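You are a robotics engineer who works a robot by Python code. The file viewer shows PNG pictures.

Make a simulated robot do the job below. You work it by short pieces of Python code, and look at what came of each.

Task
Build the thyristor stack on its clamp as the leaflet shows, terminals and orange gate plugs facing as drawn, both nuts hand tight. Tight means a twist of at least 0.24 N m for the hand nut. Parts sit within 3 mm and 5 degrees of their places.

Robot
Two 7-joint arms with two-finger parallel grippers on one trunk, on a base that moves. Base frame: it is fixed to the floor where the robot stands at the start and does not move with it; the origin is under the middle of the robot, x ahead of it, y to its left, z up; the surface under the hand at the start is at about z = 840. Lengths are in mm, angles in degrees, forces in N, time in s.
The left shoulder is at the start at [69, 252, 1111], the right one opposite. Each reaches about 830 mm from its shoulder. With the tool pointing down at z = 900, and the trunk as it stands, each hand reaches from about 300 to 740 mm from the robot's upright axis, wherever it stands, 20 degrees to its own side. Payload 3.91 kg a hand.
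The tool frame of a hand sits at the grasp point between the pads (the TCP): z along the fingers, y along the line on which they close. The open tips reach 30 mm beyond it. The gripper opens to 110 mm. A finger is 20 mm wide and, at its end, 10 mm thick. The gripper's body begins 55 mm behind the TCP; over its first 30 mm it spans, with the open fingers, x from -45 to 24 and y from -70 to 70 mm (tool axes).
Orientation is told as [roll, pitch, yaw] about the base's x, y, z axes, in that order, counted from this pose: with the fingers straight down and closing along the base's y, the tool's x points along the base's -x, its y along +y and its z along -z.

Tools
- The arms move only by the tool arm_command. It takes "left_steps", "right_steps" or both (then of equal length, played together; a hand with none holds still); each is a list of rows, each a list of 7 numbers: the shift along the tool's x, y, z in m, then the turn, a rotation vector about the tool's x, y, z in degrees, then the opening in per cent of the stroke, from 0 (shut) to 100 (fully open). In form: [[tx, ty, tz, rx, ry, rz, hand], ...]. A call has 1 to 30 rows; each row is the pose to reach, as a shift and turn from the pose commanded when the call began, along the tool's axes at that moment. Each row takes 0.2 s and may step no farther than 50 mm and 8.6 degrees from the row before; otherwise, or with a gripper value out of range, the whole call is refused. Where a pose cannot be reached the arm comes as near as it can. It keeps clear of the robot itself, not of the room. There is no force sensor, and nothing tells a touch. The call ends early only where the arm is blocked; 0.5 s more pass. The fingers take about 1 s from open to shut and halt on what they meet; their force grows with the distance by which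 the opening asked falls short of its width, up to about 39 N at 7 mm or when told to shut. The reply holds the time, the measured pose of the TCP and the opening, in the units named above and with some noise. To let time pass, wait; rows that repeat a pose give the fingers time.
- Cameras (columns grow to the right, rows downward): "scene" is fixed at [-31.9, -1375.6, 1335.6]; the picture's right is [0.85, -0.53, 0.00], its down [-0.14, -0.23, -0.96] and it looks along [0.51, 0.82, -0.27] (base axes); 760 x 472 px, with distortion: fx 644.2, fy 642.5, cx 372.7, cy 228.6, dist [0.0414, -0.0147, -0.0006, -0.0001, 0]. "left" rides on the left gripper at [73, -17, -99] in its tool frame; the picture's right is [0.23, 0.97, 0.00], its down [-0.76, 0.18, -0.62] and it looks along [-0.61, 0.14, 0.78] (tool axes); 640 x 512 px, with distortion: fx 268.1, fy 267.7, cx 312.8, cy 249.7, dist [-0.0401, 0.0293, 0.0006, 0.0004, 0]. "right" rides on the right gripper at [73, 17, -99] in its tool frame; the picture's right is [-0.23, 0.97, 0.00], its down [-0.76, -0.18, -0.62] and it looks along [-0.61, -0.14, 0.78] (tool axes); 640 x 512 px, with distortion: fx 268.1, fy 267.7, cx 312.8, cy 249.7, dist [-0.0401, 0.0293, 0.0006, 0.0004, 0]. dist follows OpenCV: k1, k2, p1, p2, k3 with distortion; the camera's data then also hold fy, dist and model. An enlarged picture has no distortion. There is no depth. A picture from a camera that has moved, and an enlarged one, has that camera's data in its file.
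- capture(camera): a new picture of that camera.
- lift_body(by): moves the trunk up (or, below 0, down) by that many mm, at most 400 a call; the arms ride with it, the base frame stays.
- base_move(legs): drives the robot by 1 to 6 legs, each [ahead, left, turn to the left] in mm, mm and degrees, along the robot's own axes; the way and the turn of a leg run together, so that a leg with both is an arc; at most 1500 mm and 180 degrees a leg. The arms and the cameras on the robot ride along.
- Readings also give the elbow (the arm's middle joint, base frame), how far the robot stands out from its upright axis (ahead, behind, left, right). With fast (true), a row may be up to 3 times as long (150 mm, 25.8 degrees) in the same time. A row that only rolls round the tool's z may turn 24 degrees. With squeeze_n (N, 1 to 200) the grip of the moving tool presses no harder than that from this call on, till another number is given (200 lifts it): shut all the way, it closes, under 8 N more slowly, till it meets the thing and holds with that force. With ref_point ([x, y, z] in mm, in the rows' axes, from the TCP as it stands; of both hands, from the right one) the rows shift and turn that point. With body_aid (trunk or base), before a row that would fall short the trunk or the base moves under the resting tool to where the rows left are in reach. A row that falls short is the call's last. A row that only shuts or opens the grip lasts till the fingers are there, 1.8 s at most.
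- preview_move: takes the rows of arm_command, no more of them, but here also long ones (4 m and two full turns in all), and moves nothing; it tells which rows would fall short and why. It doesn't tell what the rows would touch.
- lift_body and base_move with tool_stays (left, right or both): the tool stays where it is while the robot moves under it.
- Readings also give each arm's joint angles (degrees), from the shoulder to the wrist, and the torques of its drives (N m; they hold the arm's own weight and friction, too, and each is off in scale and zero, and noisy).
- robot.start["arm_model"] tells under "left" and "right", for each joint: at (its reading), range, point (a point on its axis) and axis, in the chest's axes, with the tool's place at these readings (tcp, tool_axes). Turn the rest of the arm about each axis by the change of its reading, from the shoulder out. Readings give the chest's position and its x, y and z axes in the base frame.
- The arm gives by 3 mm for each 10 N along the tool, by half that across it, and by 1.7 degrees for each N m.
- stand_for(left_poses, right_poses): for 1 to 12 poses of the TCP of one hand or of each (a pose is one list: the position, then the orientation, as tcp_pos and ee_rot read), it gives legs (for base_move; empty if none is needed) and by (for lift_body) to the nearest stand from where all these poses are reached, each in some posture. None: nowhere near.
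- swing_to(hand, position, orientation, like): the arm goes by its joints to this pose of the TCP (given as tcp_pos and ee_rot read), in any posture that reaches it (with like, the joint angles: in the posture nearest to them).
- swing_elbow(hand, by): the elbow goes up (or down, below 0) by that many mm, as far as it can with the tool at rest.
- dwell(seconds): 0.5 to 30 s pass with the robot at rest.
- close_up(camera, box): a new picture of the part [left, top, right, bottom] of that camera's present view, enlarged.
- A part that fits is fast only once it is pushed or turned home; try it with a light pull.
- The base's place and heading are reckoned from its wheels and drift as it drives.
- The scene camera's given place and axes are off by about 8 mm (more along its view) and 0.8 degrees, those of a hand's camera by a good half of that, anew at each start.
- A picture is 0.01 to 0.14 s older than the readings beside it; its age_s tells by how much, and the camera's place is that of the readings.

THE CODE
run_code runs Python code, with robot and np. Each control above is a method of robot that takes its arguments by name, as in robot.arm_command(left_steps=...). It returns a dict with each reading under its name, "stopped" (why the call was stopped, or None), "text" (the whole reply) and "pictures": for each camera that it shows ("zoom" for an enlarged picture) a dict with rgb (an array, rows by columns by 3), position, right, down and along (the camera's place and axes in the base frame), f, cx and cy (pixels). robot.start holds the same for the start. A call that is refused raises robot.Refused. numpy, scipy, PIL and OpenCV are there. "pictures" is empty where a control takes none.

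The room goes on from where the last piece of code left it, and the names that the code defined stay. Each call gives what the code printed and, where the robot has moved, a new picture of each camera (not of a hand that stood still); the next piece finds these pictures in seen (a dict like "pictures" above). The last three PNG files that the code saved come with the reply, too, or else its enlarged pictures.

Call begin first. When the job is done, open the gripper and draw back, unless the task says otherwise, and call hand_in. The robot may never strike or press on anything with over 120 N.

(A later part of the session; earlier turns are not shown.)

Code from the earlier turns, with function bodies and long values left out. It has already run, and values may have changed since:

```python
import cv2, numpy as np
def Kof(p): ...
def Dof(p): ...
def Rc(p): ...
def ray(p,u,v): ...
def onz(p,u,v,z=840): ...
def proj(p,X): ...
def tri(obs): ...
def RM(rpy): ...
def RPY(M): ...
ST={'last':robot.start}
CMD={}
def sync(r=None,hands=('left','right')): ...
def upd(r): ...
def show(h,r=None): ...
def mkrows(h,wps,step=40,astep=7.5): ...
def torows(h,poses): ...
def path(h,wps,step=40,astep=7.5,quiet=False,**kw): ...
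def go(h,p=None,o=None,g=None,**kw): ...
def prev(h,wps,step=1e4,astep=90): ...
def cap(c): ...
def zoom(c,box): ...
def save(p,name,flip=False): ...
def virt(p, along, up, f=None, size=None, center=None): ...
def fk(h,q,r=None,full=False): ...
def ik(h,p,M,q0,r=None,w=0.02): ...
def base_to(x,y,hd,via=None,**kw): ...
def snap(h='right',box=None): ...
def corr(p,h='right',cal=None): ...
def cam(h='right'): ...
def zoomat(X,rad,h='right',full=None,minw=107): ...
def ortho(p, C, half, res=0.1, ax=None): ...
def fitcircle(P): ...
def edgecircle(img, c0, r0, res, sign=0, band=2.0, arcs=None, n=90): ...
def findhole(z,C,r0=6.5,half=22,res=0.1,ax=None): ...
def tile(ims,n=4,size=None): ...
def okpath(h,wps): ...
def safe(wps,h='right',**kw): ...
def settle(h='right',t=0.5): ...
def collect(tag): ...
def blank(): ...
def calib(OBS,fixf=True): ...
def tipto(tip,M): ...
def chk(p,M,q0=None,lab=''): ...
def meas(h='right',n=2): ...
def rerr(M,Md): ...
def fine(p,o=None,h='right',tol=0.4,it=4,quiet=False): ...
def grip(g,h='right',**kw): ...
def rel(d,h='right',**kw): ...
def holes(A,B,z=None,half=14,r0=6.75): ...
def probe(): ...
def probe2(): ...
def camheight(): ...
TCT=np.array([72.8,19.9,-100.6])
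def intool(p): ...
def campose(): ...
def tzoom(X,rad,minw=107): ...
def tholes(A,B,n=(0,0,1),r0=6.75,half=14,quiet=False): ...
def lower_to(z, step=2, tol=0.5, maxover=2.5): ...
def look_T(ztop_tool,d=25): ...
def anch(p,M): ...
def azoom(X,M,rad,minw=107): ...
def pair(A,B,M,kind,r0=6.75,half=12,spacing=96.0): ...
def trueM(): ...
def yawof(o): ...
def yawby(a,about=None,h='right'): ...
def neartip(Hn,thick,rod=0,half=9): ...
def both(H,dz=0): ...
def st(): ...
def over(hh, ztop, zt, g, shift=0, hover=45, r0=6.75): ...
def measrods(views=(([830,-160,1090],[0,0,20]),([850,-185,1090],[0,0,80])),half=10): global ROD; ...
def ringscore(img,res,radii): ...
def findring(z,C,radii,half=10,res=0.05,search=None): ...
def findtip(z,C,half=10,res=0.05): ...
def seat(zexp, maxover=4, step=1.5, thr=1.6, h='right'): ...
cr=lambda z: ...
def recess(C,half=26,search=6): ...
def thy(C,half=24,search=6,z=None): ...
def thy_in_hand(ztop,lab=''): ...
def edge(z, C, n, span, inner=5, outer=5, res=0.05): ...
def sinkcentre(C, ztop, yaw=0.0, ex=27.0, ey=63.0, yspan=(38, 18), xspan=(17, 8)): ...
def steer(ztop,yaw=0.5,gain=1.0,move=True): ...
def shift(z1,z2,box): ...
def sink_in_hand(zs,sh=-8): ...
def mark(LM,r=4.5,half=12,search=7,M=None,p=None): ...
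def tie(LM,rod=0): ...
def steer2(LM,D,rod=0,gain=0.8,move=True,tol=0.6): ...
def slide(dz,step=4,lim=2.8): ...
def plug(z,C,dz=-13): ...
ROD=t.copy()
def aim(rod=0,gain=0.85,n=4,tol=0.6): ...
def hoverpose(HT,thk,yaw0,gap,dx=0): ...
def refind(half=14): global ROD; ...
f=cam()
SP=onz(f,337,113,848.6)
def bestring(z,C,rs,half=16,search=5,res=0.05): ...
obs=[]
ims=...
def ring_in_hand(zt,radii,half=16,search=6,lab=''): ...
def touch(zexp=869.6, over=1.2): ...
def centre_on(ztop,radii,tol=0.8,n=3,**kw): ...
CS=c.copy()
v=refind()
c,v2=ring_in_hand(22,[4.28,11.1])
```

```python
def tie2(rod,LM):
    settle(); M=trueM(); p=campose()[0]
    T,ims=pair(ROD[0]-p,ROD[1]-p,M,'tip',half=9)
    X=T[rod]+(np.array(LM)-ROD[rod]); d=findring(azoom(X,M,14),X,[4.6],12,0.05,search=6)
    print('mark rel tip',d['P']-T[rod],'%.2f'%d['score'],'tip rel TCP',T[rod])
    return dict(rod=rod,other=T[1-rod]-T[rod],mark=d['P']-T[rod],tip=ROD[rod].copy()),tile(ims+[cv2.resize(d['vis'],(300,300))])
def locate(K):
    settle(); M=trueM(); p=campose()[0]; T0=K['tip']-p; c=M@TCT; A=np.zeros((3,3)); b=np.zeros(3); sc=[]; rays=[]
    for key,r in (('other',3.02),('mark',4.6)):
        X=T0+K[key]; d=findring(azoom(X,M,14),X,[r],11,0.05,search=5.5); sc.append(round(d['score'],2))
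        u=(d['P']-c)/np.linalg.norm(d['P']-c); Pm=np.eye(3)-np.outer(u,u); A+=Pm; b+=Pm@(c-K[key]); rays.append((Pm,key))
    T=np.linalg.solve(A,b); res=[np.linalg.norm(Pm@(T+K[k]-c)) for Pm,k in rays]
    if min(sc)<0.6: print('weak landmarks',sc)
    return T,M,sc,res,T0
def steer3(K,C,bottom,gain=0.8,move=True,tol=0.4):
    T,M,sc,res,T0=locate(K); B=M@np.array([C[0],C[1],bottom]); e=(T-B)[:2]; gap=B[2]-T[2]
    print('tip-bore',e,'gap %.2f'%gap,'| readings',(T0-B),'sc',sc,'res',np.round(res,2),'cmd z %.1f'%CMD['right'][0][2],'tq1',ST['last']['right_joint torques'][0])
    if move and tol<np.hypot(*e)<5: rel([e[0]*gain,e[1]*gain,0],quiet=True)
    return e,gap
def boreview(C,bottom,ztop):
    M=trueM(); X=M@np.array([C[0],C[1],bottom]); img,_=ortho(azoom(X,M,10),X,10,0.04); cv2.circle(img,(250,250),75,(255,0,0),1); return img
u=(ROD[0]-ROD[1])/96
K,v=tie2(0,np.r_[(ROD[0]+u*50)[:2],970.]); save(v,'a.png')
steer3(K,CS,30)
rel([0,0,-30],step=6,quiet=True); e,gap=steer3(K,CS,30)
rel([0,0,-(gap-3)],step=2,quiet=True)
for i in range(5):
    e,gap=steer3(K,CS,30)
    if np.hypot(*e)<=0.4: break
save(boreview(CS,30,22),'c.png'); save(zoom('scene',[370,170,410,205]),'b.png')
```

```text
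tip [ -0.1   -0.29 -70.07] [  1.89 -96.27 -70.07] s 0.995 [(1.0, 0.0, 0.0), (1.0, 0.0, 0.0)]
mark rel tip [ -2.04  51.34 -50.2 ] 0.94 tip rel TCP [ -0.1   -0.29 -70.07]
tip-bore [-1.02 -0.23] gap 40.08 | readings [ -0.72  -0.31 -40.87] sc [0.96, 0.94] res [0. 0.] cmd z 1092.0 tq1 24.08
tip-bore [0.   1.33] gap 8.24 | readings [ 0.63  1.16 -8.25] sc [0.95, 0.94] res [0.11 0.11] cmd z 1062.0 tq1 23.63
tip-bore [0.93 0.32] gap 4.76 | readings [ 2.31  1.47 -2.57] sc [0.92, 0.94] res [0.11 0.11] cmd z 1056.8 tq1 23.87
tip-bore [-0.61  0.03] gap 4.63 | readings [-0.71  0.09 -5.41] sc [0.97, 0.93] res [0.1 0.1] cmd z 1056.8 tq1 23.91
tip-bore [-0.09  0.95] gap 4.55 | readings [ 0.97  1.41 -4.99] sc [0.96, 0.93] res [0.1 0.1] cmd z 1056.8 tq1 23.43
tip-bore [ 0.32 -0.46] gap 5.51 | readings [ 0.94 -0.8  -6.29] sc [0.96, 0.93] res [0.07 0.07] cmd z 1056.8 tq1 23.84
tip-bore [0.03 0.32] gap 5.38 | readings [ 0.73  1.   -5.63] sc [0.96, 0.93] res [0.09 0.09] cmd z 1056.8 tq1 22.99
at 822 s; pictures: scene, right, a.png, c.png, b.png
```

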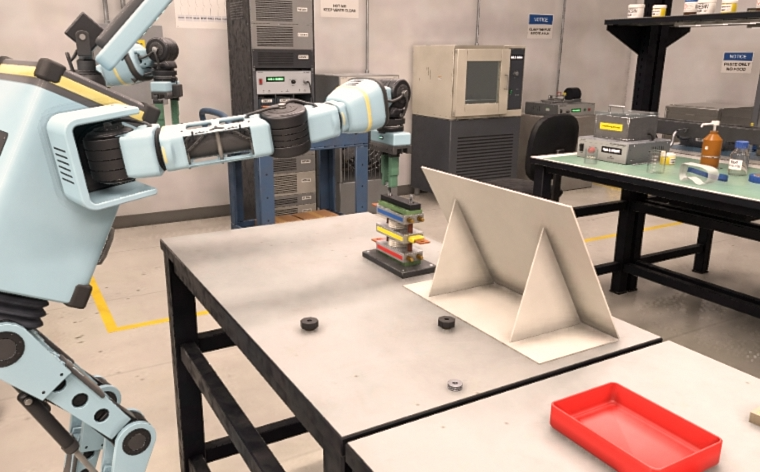

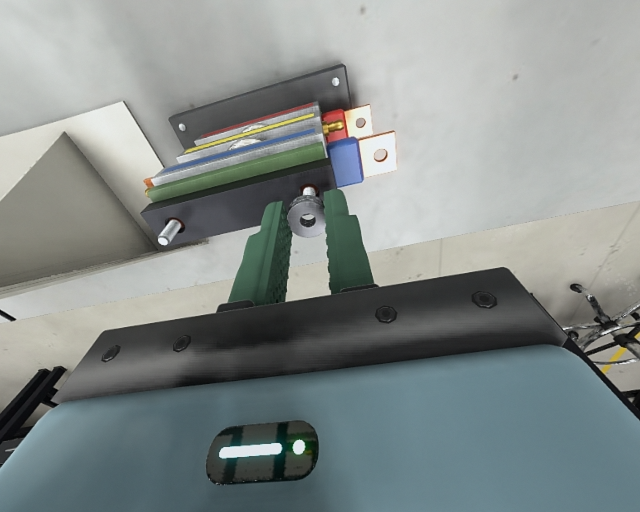

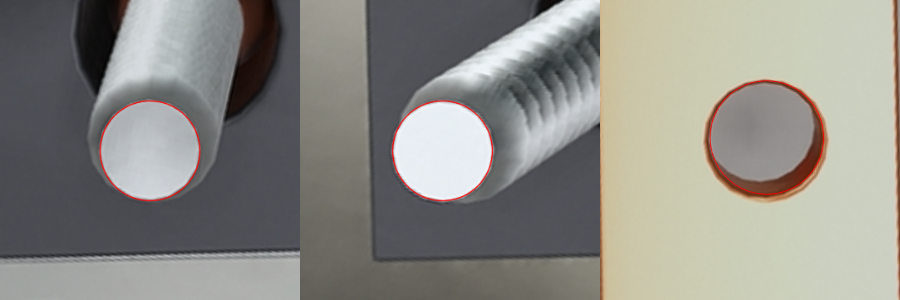

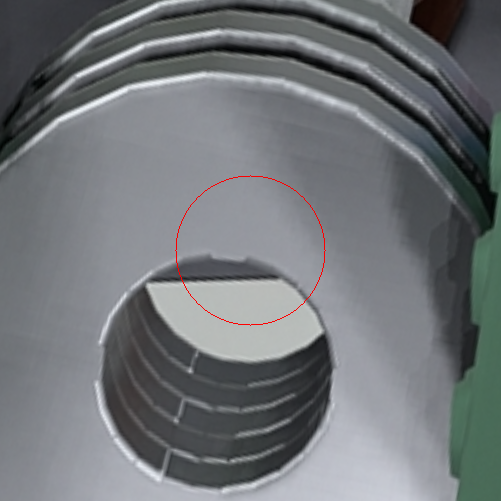

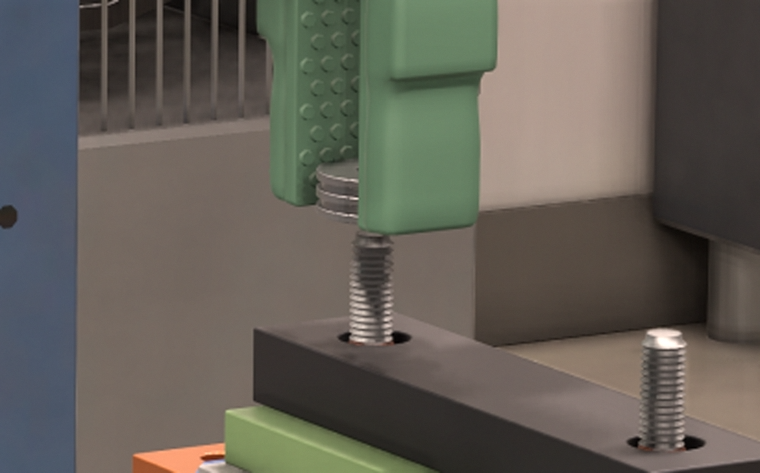

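```python
def approach(K,C,bottom,gapto=1.2,tol=0.5,n=10):
    for i in range(n):
        e,gap=steer3(K,C,bottom,move=False)
        if np.hypot(*e)<=tol and gap<gapto+0.7: break
        dz=-min(max(gap-gapto,-1)*0.8,2.5) if abs(gap-gapto)>0.5 else 0
        rel([e[0]*0.7,e[1]*0.7,dz],quiet=True)
    return e,gap
e,gap=approach(K,CS,30); v1=boreview(CS,30,22)
assert np.hypot(*e)<0.9
g0=gap; z0=CMD['right'][0][2]
for i in range(3):
    rel([0,0,-1.5],quiet=True); e,gap=steer3(K,CS,30,move=False)
v2=boreview(CS,30,22); save(tile([v1,v2]),'c.png'); c,_=ring_in_hand(22,[4.28,11.1])
```

```text
tip-bore [0.03 0.42] gap 5.33 | readings [ 0.73  1.1  -5.63] sc [0.96, 0.93] res [0.11 0.11] cmd z 1056.8 tq1 23.56
tip-bore [0.99 0.06] gap 3.19 | readings [ 0.7   0.13 -5.12] sc [0.97, 0.92] res [0.05 0.05] cmd z 1054.3 tq1 23.96
tip-bore [-1.29 -0.12] gap 1.48 | readings [-1.98 -0.15 -1.49] sc [0.95, 0.93] res [0.14 0.14] cmd z 1052.7 tq1 22.93
tip-bore [0.39 0.17] gap 0.78 | readings [ 0.75 -0.28 -0.02] sc [0.94, 0.94] res [0.09 0.09] cmd z 1052.7 tq1 23.07
tip-bore [0.51 0.11] gap -0.39 | readings [ 0.64  0.9  -0.89] sc [0.97, 0.93] res [0.12 0.12] cmd z 1051.2 tq1 23.92
tip-bore [0.51 0.12] gap -1.39 | readings [1.34 0.14 0.5 ] sc [0.96, 0.93] res [0.17 0.17] cmd z 1049.7 tq1 23.68
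tip-bore [ 0.32 -0.14] gap -2.57 | readings [0.92 1.   2.52] sc [0.95, 0.93] res [0.06 0.06] cmd z 1048.2 tq1 23.5
 centre in tool [-0.9  -0.05 22.  ] score 0.75 w 21.2
at 829 s; pictures: scene, right, c.png
```

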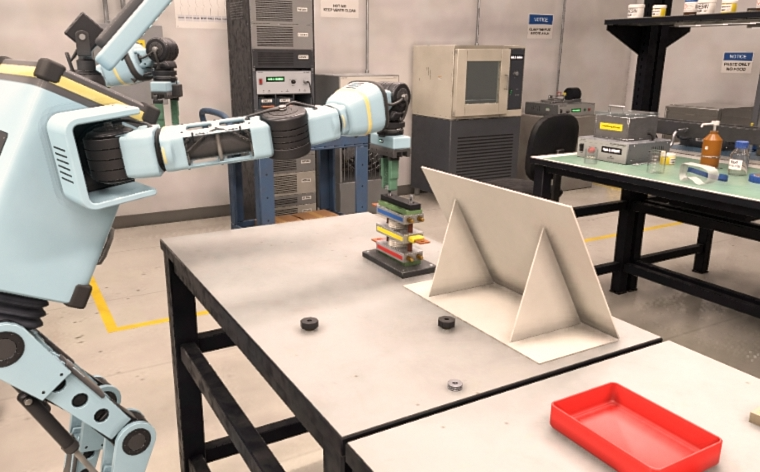

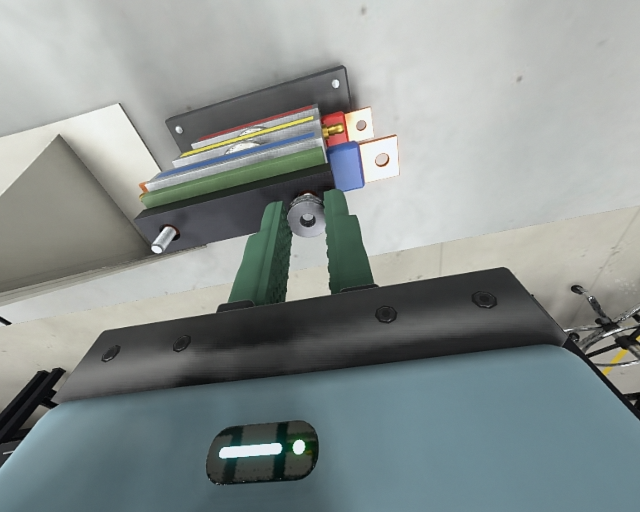

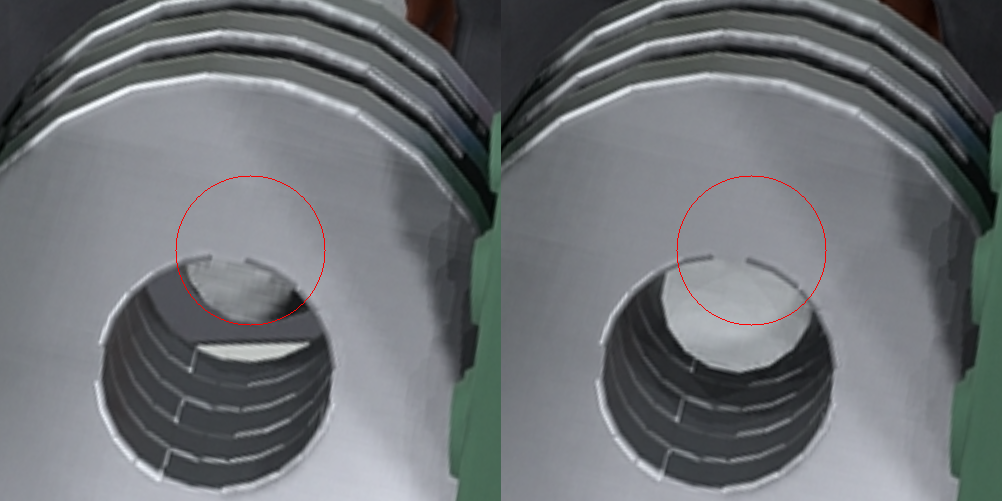

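```python
def down_to(K,C,bottom,gapend,step=3,n=14):
    hist=[]
    for i in range(n):
        e,gap=steer3(K,C,bottom,move=False); hist.append((CMD['right'][0][2],gap))
        if len(hist)>2 and hist[-3][1]-gap<0.35 and hist[-3][0]-hist[-1][0]>1.9: print('stopped at gap',gap); break
        d=min(step,max(1.2,gap-gapend-0.5))
        rel([np.clip(e[0]*0.5,-0.4,0.4),np.clip(e[1]*0.5,-0.4,0.4),-d],step=1.5,quiet=True)
    return gap
gap=down_to(K,CS,30,-20.2)
save(zoom('scene',[370,175,410,210]),'b.png')
```

```text
tip-bore [ 0.31 -0.13] gap -2.64 | readings [0.94 1.   2.63] sc [0.95, 0.93] res [0.07 0.07] cmd z 1048.2 tq1 23.36
tip-bore [ 0.4  -0.09] gap -5.43 | readings [ 0.01 -0.33  5.43] sc [0.95, 0.93] res [0.18 0.18] cmd z 1045.2 tq1 23.56
tip-bore [0.07 0.13] gap -8.84 | readings [0.52 0.38 8.58] sc [0.94, 0.93] res [0.2 0.2] cmd z 1042.2 tq1 23.67
tip-bore [ 0.09 -0.63] gap -12.10 | readings [ 0.7  -1.5  11.75] sc [0.94, 0.93] res [0.17 0.17] cmd z 1039.2 tq1 24.06
tip-bore [ 0.05 -0.07] gap -15.00 | readings [ 0.8  -0.11 15.8 ] sc [0.91, 0.93] res [0.15 0.15] cmd z 1036.2 tq1 23.41
tip-bore [0.09 0.09] gap -17.47 | readings [ 0.57  0.15 18.25] sc [0.9, 0.93] res [0.17 0.17] cmd z 1033.2 tq1 22.58
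tip-bore [ 0.2  -0.11] gap -17.43 | readings [-0.68 -0.29 18.71] sc [0.89, 0.93] res [0.15 0.15] cmd z 1030.9 tq1 20.46
tip-bore [ 0.08 -0.26] gap -17.56 | readings [-0.82 -0.36 18.83] sc [0.89, 0.94] res [0.22 0.22] cmd z 1028.7 tq1 18.32
stopped at gap -17.557038754938603
at 839 s; pictures: scene, right, b.png
```

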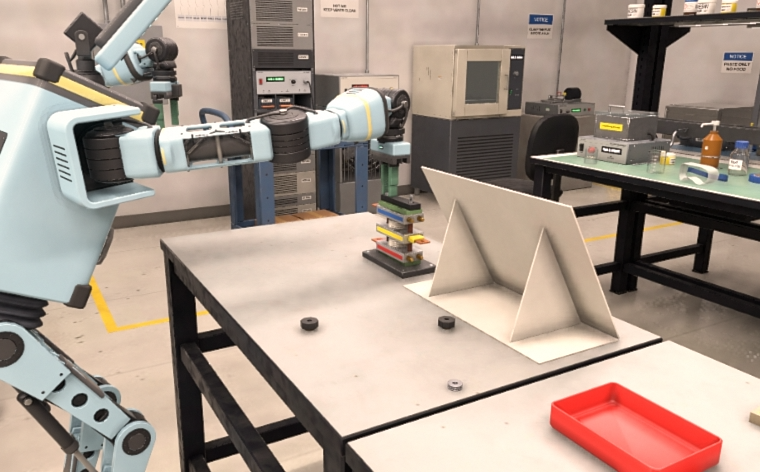

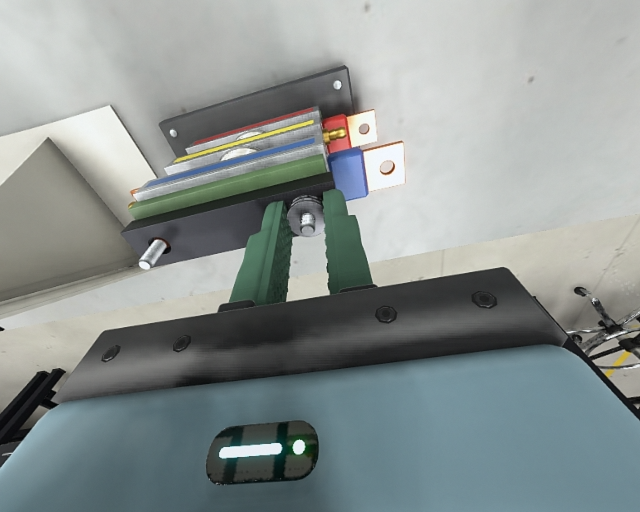

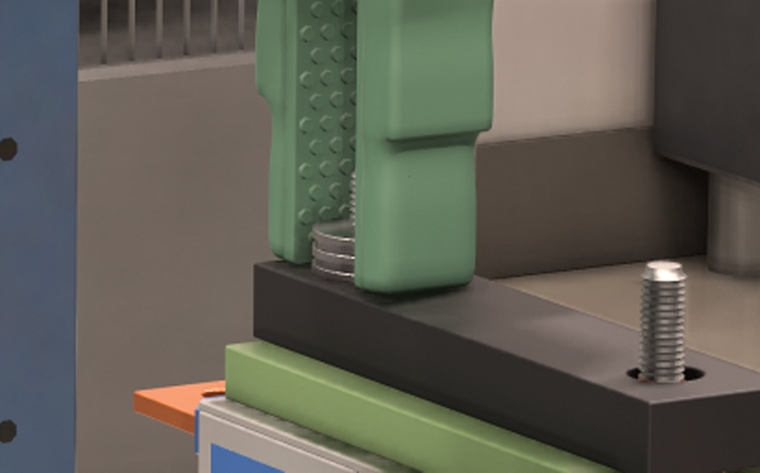

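```python
rel([0,0,4.8],quiet=True); grip(32)
rel([0,0,15],step=4,quiet=True); rel([0,0,40],step=15,quiet=True); grip(50)
save(zoom('scene',[370,175,425,215]),'b.png')
safe([([720,-110,1080],None),([690,-90,990],[0,0,0])],quiet=True)
base_to(60,-470,13,via=[(60,147,13)]); show('right')
```

```text
grip 34.7 [861.6, -105.8, 1034.3]
grip 55.4 [861.5, -107.4, 1085.9]
base [52.7, -470.7, 12.6] None chest [101.0, -462.0, 1148.8]
right pos [612.7, -709.5, 989.0] rot [0.0, 0.0, -0.2] w 55.4 q [115.5, 62.6, -81.9, 104.1, 91.4, -97.1, 54.4] stop None t 851.8
at 852 s; pictures: scene, right, left, b.png
```

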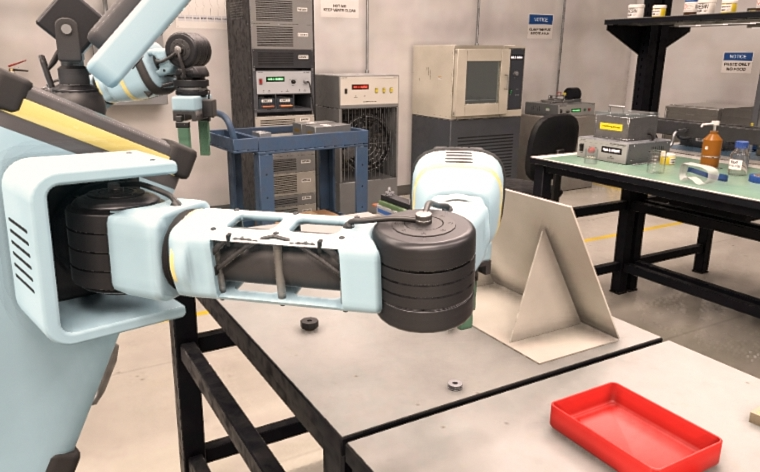

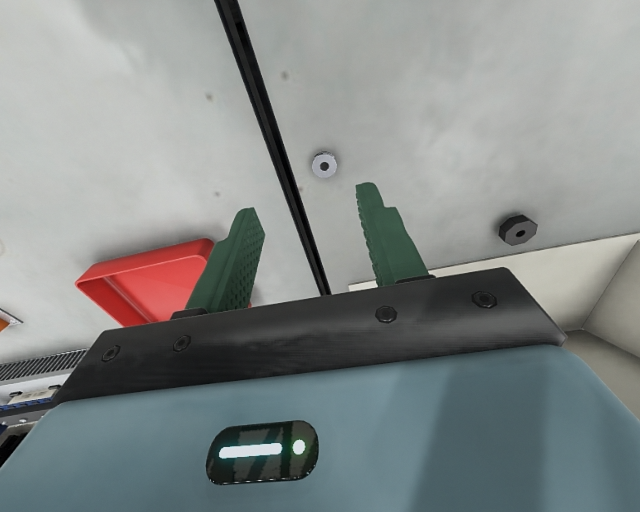

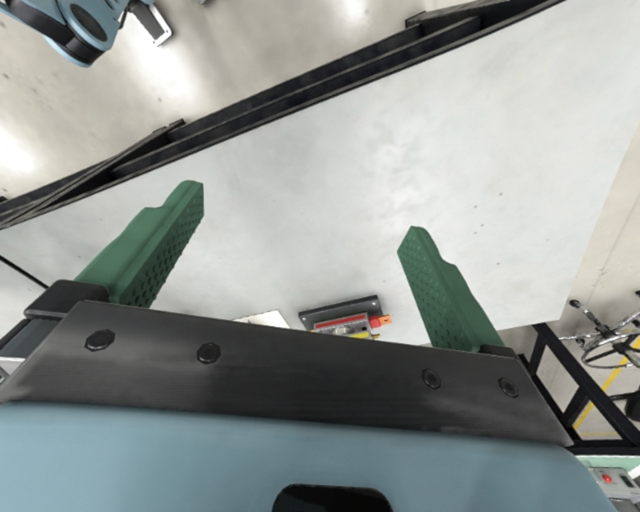

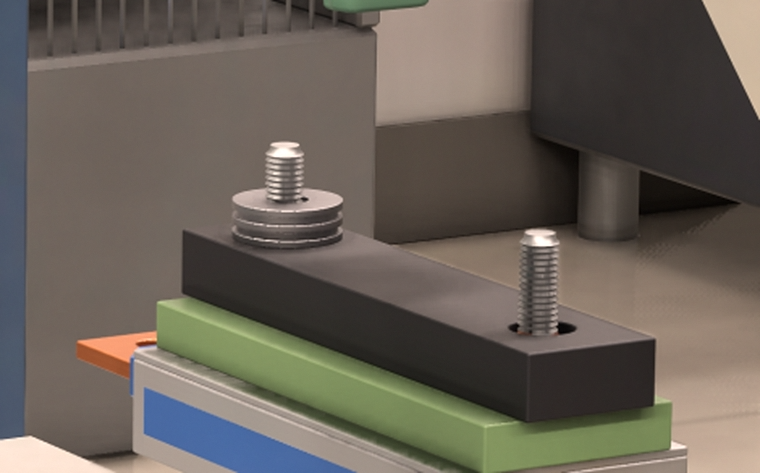

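```python
f=cam(); SP=onz(f,324,166,847.6); print(SP)
safe([([SP[0],SP[1],920],[0,0,0],42),([SP[0],SP[1],886],None)],quiet=True,step=20)
centre_on(847.6,[4.28,11.1])
rel([0,0,874-CMD['right'][0][2]],step=4,quiet=True); centre_on(847.6,[4.28,11.1])
touch()
grip(0); c,v=ring_in_hand(22,[4.28,11.1])
rel([0,0,8],step=2,quiet=True); settle(t=1); c,v=ring_in_hand(22,[4.28,11.1]); save(v,'a.png')
```

```text
[ 633.01 -700.24  847.6 ]
 centre in tool [ 1.4   2.35 37.8 ] score 0.91 w 46.4
 centre in tool [ 0.5   0.45 37.12] score 0.94 w 46.4
 centre in tool [ 0.55 -1.   26.38] score 0.94 w 46.4
 centre in tool [-0.2  -0.25 26.94] score 0.93 w 46.4
cmd [ 631.35 -699.09  874.  ] cam-cmd [-0.64  0.24  0.64] rot [ 0.08  0.02 -0.24] w 46.4 tq [17.35, 0.89, 10.91, 0.77, 0.01, -0.01, 0.1] elbow [421.3, -922.3, 1102.1]
cmd [ 631.35 -699.09  869.48] cam-cmd [ 0.72 -1.43 -0.86] rot [ 0.07  0.04 -0.29] w 46.4 tq [17.77, 1.31, 11.29, 0.68, 0.0, -0.06, 0.11] elbow [424.2, -923.1, 1097.7]
cmd [ 631.35 -699.09  868.48] cam-cmd [ 0.74 -1.43  0.25] rot [ 0.08  0.03 -0.29] w 46.4 tq [17.16, 1.38, 11.33, 1.0, 0.05, 0.02, 0.15] elbow [421.8, -924.4, 1099.8]
cmd [ 631.35 -699.09  867.48] cam-cmd [ 0.77 -1.08  1.11] rot [ 0.03  0.08 -0.27] w 46.4 tq [16.66, 1.27, 10.29, 0.57, -0.1, 0.27, 0.09] elbow [421.7, -922.8, 1093.8]
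cmd [ 631.35 -699.09  866.48] cam-cmd [ 0.7  -1.09  2.03] rot [ 0.02  0.06 -0.27] w 46.4 tq [15.15, 0.83, 9.14, 0.46, 0.01, 0.26, 0.06] elbow [421.7, -922.8, 1093.8]
grip 21.6 [632.3, -698.5, 870.3]
 centre in tool [-0.05 -0.05 22.  ] score 0.77 w 21.6
 centre in tool [ 0.   -0.05 22.  ] score 0.78 w 21.6
at 868 s; pictures: scene, right, a.png
```

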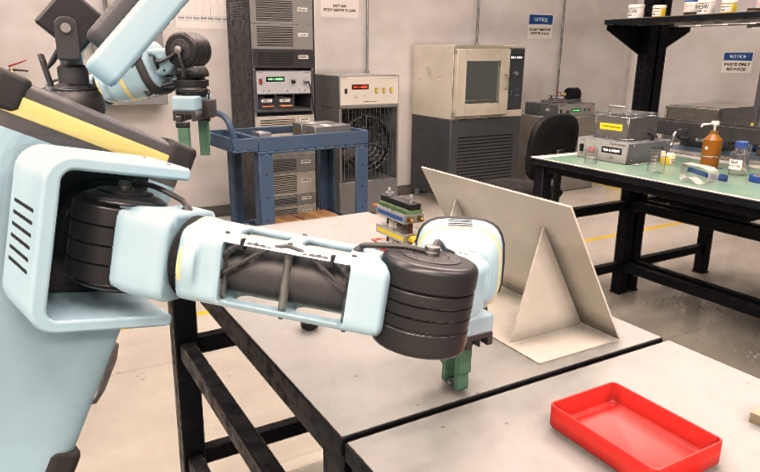

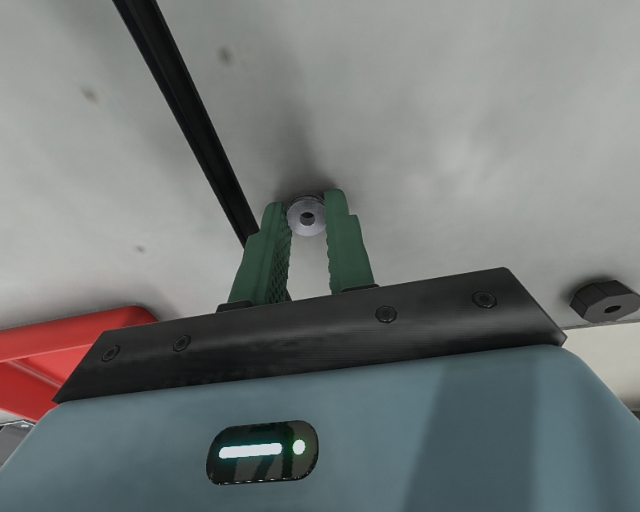

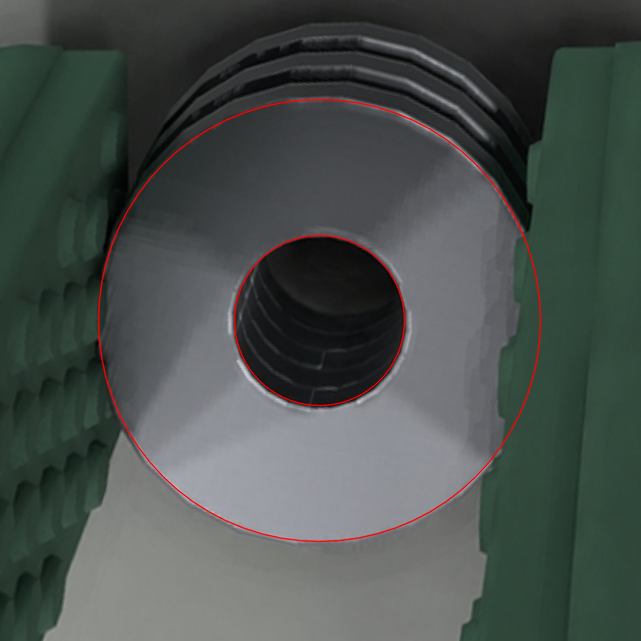

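```python
CS=c.copy()
rel([0,0,45],step=8,quiet=True); safe([([605,-700,1000],None)],step=14,quiet=True)
base_to(138,150,13,via=[(50,150,13)])
safe([([740,-150,1092],[0,0,0]),([ROD[1][0],ROD[1][1],1092],None)],step=15)
v=refind(); c,v2=ring_in_hand(22,[4.28,11.1]); save(v,'a.png')
```

```text
base [152.9, 136.6, 12.5] None chest [197.4, 146.0, 1146.9]
right pos [862.0, -202.2, 1091.8] rot [-0.1, 0.0, 0.2] w 21.6 q [126.7, 41.6, -78.5, 41.7, 81.2, -107.7, 11.8] stop None t 882.3
   err [-1.4  -0.02 -0.2 ] [-0.1 -0.   0.2]
tip [ 867.75  -98.65 1020.2 ] 0.81
tip [ 870.75 -194.28 1020.2 ] 0.66
 centre in tool [-0.1  -0.05 22.  ] score 0.78 w 21.6
at 883 s; pictures: scene, right, left, a.png
```

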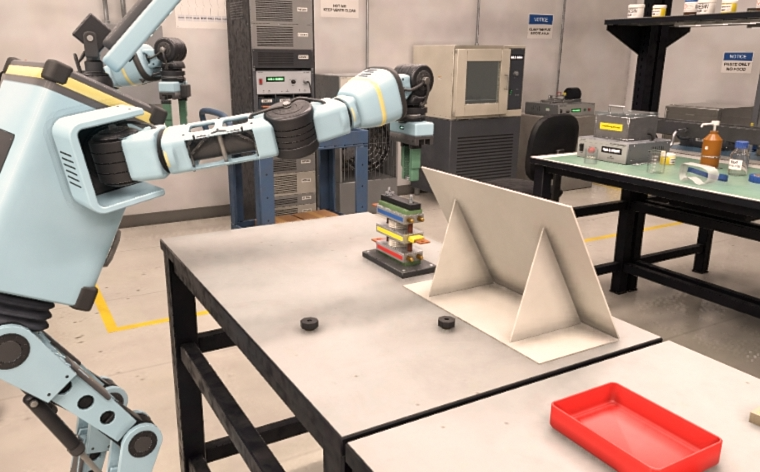

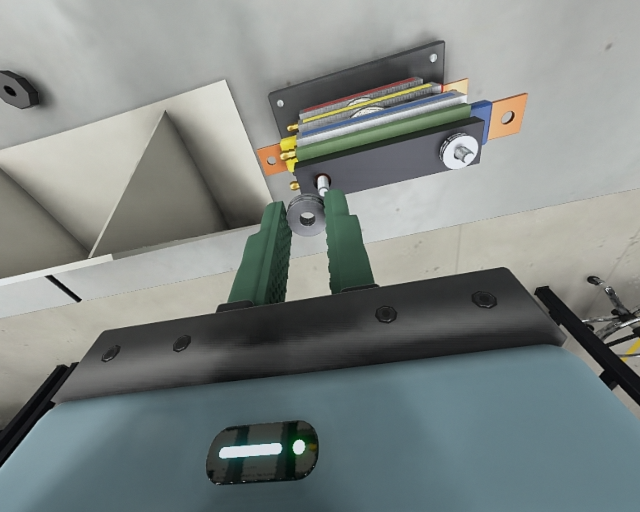

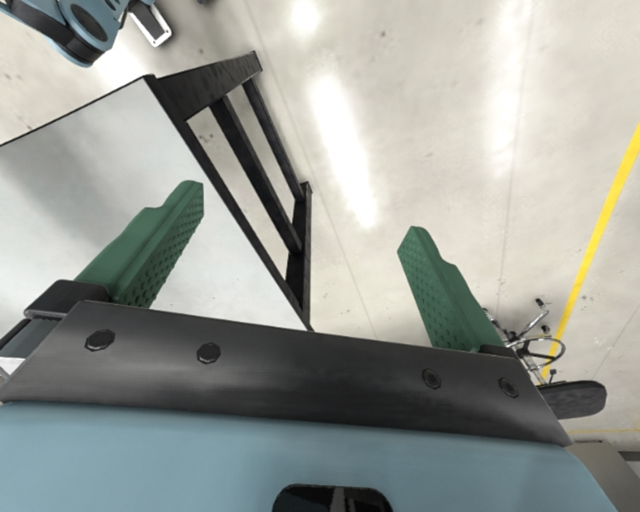

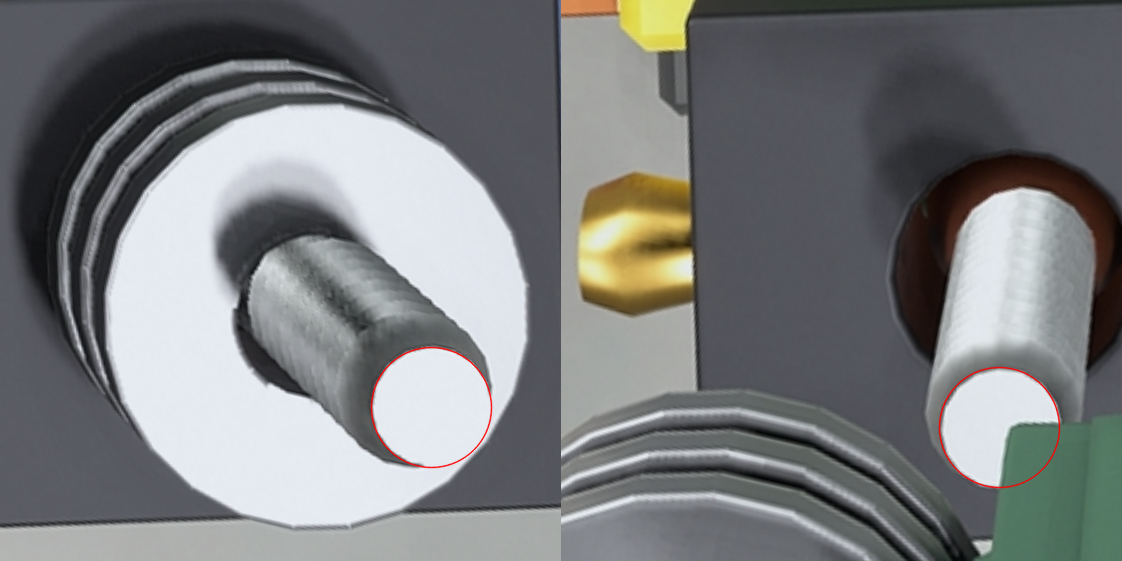

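```python
go('right',[870.7,-194.3,1092],None,quiet=True); v=refind()
u=(ROD[0]-ROD[1])/96
K,v=tie2(1,np.r_[(ROD[1]-u*51)[:2],923.]); save(v,'a.png')
steer3(K,CS,30)
rel([0,0,-30],step=6,quiet=True); e,gap=steer3(K,CS,30)
e,gap=approach(K,CS,30,n=12); v1=boreview(CS,30,22); save(v1,'c.png'); save(zoom('scene',[385,175,440,220]),'b.png')
```

```text
tip [ 868.85  -97.4  1020.2 ] 0.68
tip [ 871.7  -193.43 1020.2 ] 0.96
  tip [ -0.86  96.01 -69.6 ] [  2.09   0.05 -69.6 ] s 0.999 [(0.7, 0.0, 0.0), (1.0, 0.0, 0.0)]
mark rel tip [  1.11 -50.79 -97.2 ] 0.93 tip rel TCP [  2.09   0.05 -69.6 ]
tip-bore [2.09 0.11] gap 39.68 | readings [  2.09   0.14 -39.74] sc [0.7, 0.93] res [0.03 0.03] cmd z 1092.0 tq1 22.47
tip-bore [-0.47  0.28] gap 9.89 | readings [-1.01  0.41 -8.85] sc [0.86, 0.93] res [0.07 0.07] cmd z 1062.0 tq1 22.31
tip-bore [ 0.49 -0.05] gap 9.75 | readings [  0.59  -0.37 -10.17] sc [0.89, 0.93] res [0.03 0.03] cmd z 1062.0 tq1 22.64
tip-bore [0.93 0.9 ] gap 6.64 | readings [ 0.44  0.61 -6.48] sc [0.89, 0.93] res [0.04 0.04] cmd z 1059.5 tq1 22.73
tip-bore [-0.45 -0.  ] gap 3.81 | readings [ 0.86 -1.07 -3.16] sc [0.88, 0.93] res [0.09 0.09] cmd z 1057.0 tq1 22.24
tip-bore [0.93 0.74] gap 2.61 | readings [ 1.16  0.86 -2.58] sc [0.9, 0.92] res [0.05 0.05] cmd z 1054.9 tq1 22.3
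tip-bore [ 0.26 -0.59] gap 1.94 | readings [ 1.48  0.06 -2.02] sc [0.9, 0.92] res [0.06 0.06] cmd z 1053.8 tq1 23.14
tip-bore [0.72 0.42] gap 1.84 | readings [ 1.49  0.15 -1.29] sc [0.89, 0.93] res [0.05 0.05] cmd z 1053.2 tq1 22.2
tip-bore [ 0.05 -0.28] gap 1.58 | readings [ 0.3  -1.58 -1.67] sc [0.9, 0.93] res [0.09 0.09] cmd z 1052.7 tq1 21.59
at 896 s; pictures: scene, right, a.png, c.png, b.png
```

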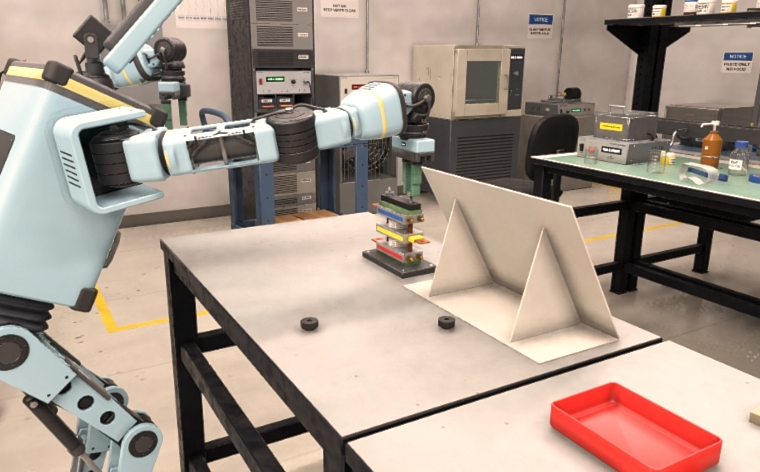

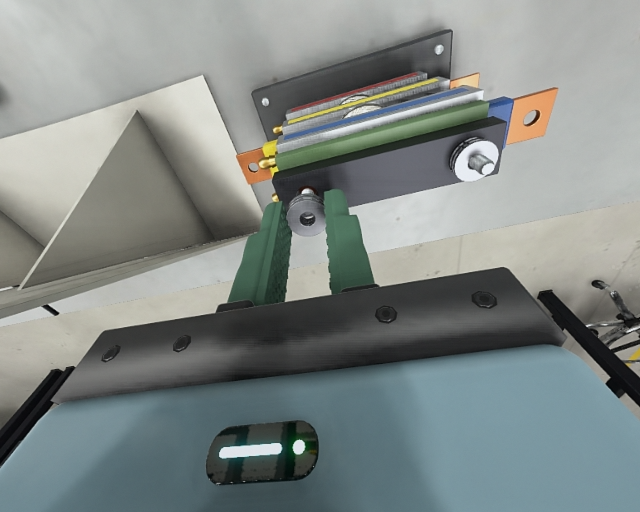

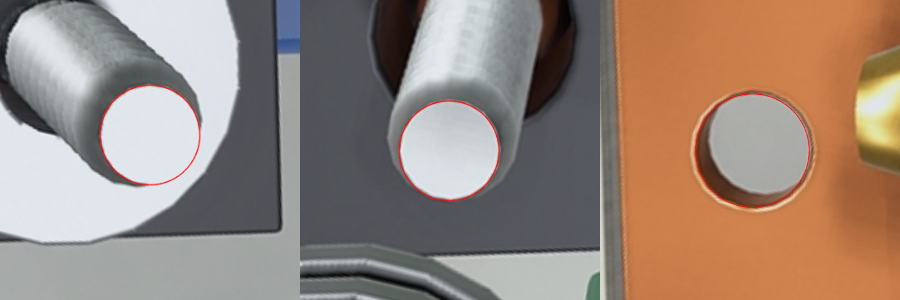

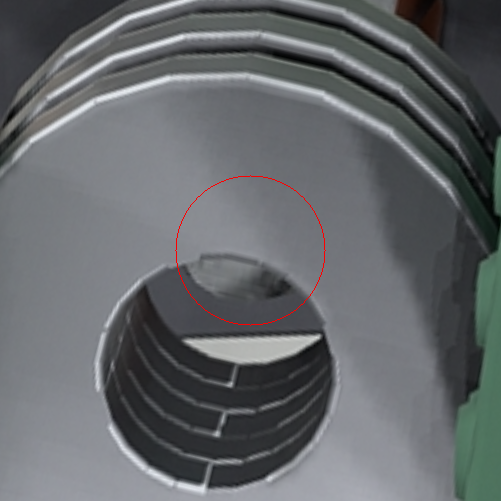

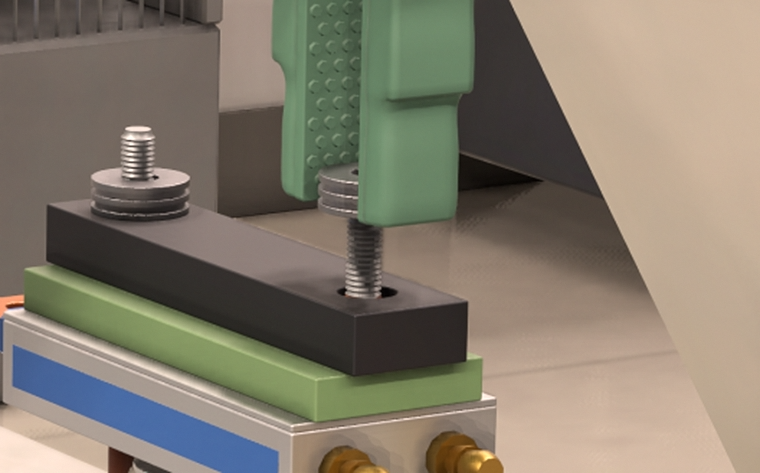

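```python
for i in range(3):
    rel([0,0,-1.5],quiet=True); e,gap=steer3(K,CS,30,move=False)
assert gap<-1.6
gap=down_to(K,CS,30,-18)
save(zoom('scene',[385,175,440,220]),'b.png')
```

```text
tip-bore [ 0.46 -0.41] gap 1.08 | readings [ 0.38 -0.07 -0.79] sc [0.89, 0.92] res [0.02 0.02] cmd z 1051.2 tq1 20.19
tip-bore [ 0.61 -0.14] gap -1.57 | readings [ 0.67 -0.24  1.32] sc [0.92, 0.93] res [0.07 0.07] cmd z 1049.7 tq1 22.42
tip-bore [ 0.63 -0.23] gap -3.12 | readings [0.03 0.06 4.47] sc [0.9, 0.93] res [0.1 0.1] cmd z 1048.2 tq1 22.05
tip-bore [ 0.64 -0.24] gap -3.16 | readings [0.04 0.07 4.57] sc [0.89, 0.92] res [0.11 0.11] cmd z 1048.2 tq1 22.14
tip-bore [ 0.61 -0.26] gap -5.47 | readings [ 1.02 -0.85  5.95] sc [0.92, 0.93] res [0.11 0.11] cmd z 1045.2 tq1 21.9
tip-bore [ 0.59 -0.17] gap -8.54 | readings [ 0.1  -0.84  9.05] sc [0.93, 0.93] res [0.08 0.08] cmd z 1042.2 tq1 21.94
tip-bore [ 0.72 -0.13] gap -10.62 | readings [-0.19 -0.72 10.83] sc [0.93, 0.93] res [0.16 0.16] cmd z 1039.2 tq1 22.1
tip-bore [-1.72 -0.35] gap -14.75 | readings [-1.38 -0.1  14.82] sc [0.93, 0.87] res [0.06 0.06] cmd z 1036.2 tq1 22.19
tip-bore [-1.64 -0.69] gap -17.19 | readings [-0.89 -1.05 17.36] sc [0.93, 0.79] res [0.09 0.09] cmd z 1033.4 tq1 21.96
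tip-bore [-1.7  -0.69] gap -17.38 | readings [-0.72 -1.06 17.11] sc [0.94, 0.81] res [0.06 0.06] cmd z 1032.2 tq1 20.77
tip-bore [-1.51 -0.68] gap -17.48 | readings [-1.16  0.49 17.61] sc [0.93, 0.84] res [0.2 0.2] cmd z 1031.0 tq1 19.07
stopped at gap -17.483026643137496
at 907 s; pictures: scene, right, b.png
```

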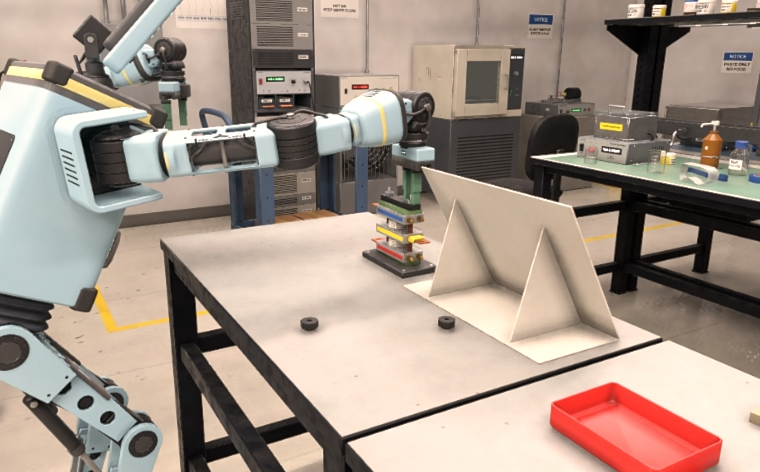

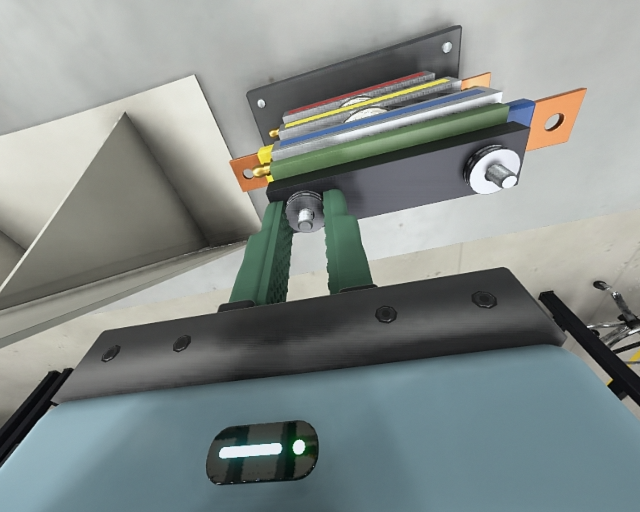

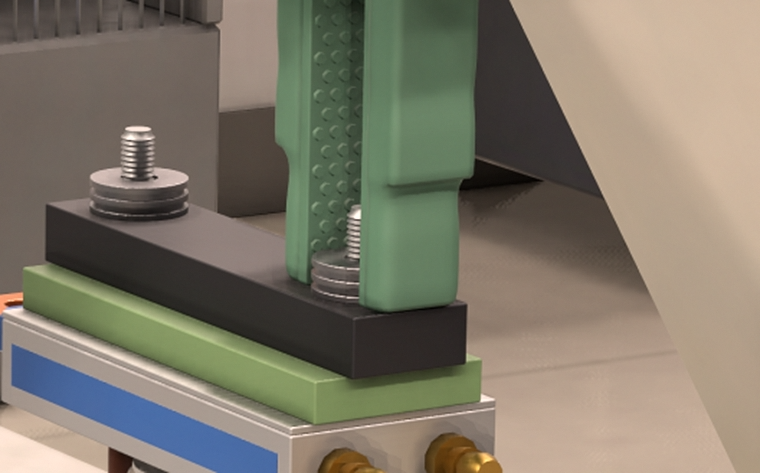

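```python
rel([0.3,0.5,2.6],quiet=True); grip(32)
rel([0,0,15],step=4,quiet=True); rel([0,0,40],step=15,quiet=True); grip(55)
save(zoom('scene',[370,175,430,225]),'b.png')
safe([([760,-150,1088],None),([690,-90,990],[0,0,0])],quiet=True)
base_to(-20,-160,12.5,via=[(0,137,12.5)]); show('right')
```

```text
grip 35.6 [872.8, -193.0, 1033.4]
grip 60.5 [872.8, -194.5, 1089.2]
base [-26.0, -147.0, 12.8] None chest [22.9, -138.4, 1144.2]
right pos [516.2, -372.1, 988.5] rot [-0.1, -0.1, 0.5] w 60.5 q [116.4, 63.1, -81.5, 108.8, 92.3, -97.5, 58.1] stop None t 918.5
at 918 s; pictures: scene, right, left, b.png
```

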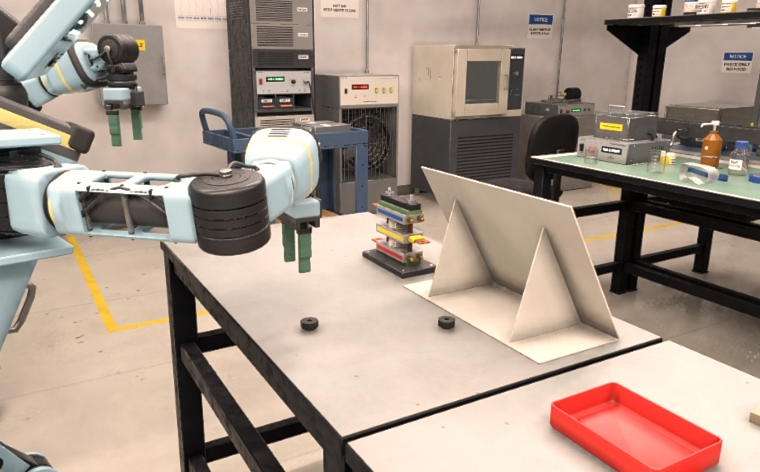

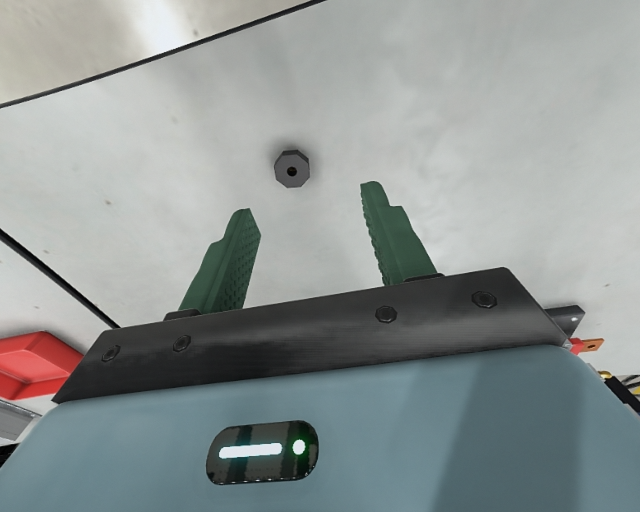

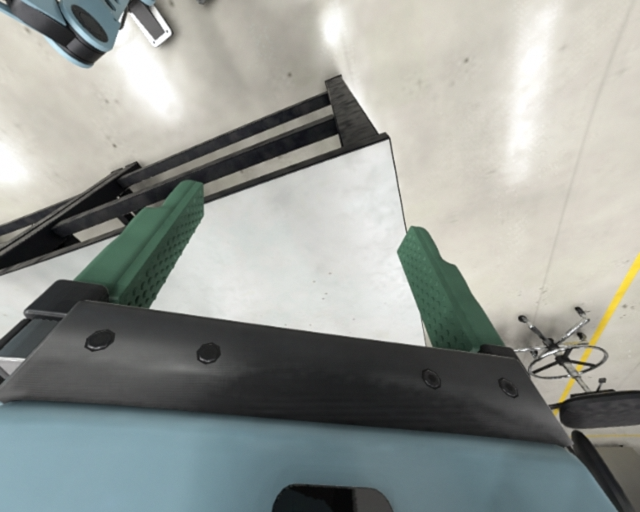

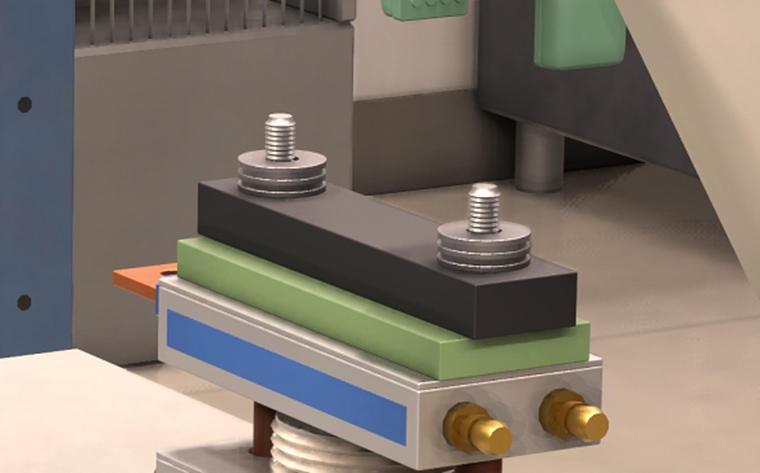

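```python
f=cam(); NP=onz(f,292,172,855.6); print(NP)
obs=[];ims=[];NZ=[]
for yaw in (140,70,0):
    safe([([NP[0],NP[1],897],[0,0,yaw],55)],quiet=True,step=25); settle(); z=zoomat(NP,24)
    d,r=bestring(z,NP,np.arange(3.4,5.1,0.1),half=22); print(d['P'],r,d['score']); obs.append((z,*proj(z,d['P'])[0])); ims+= [cv2.resize(d['vis'],(600,600))]; NZ.append(z)
print(tri(obs)); save(tile(ims[::2]),'a.png'); save(zoom('scene',[285,300,335,340]),'b.png')
```

```text
[ 530.67 -391.69  855.6 ]
[ 530.37 -390.94  855.6 ] 4.300000000000001 0.8192384243011475
[ 530.72 -391.44  855.6 ] 4.300000000000001 0.8920855522155762
[ 529.52 -391.99  855.6 ] 4.300000000000001 0.8935849666595459
(array([ 530.23, -391.55,  855.74]), [0.5481619567589414, 0.42910253553633954, 0.8352101875105475])
at 929 s; pictures: scene, right, a.png, b.png
```

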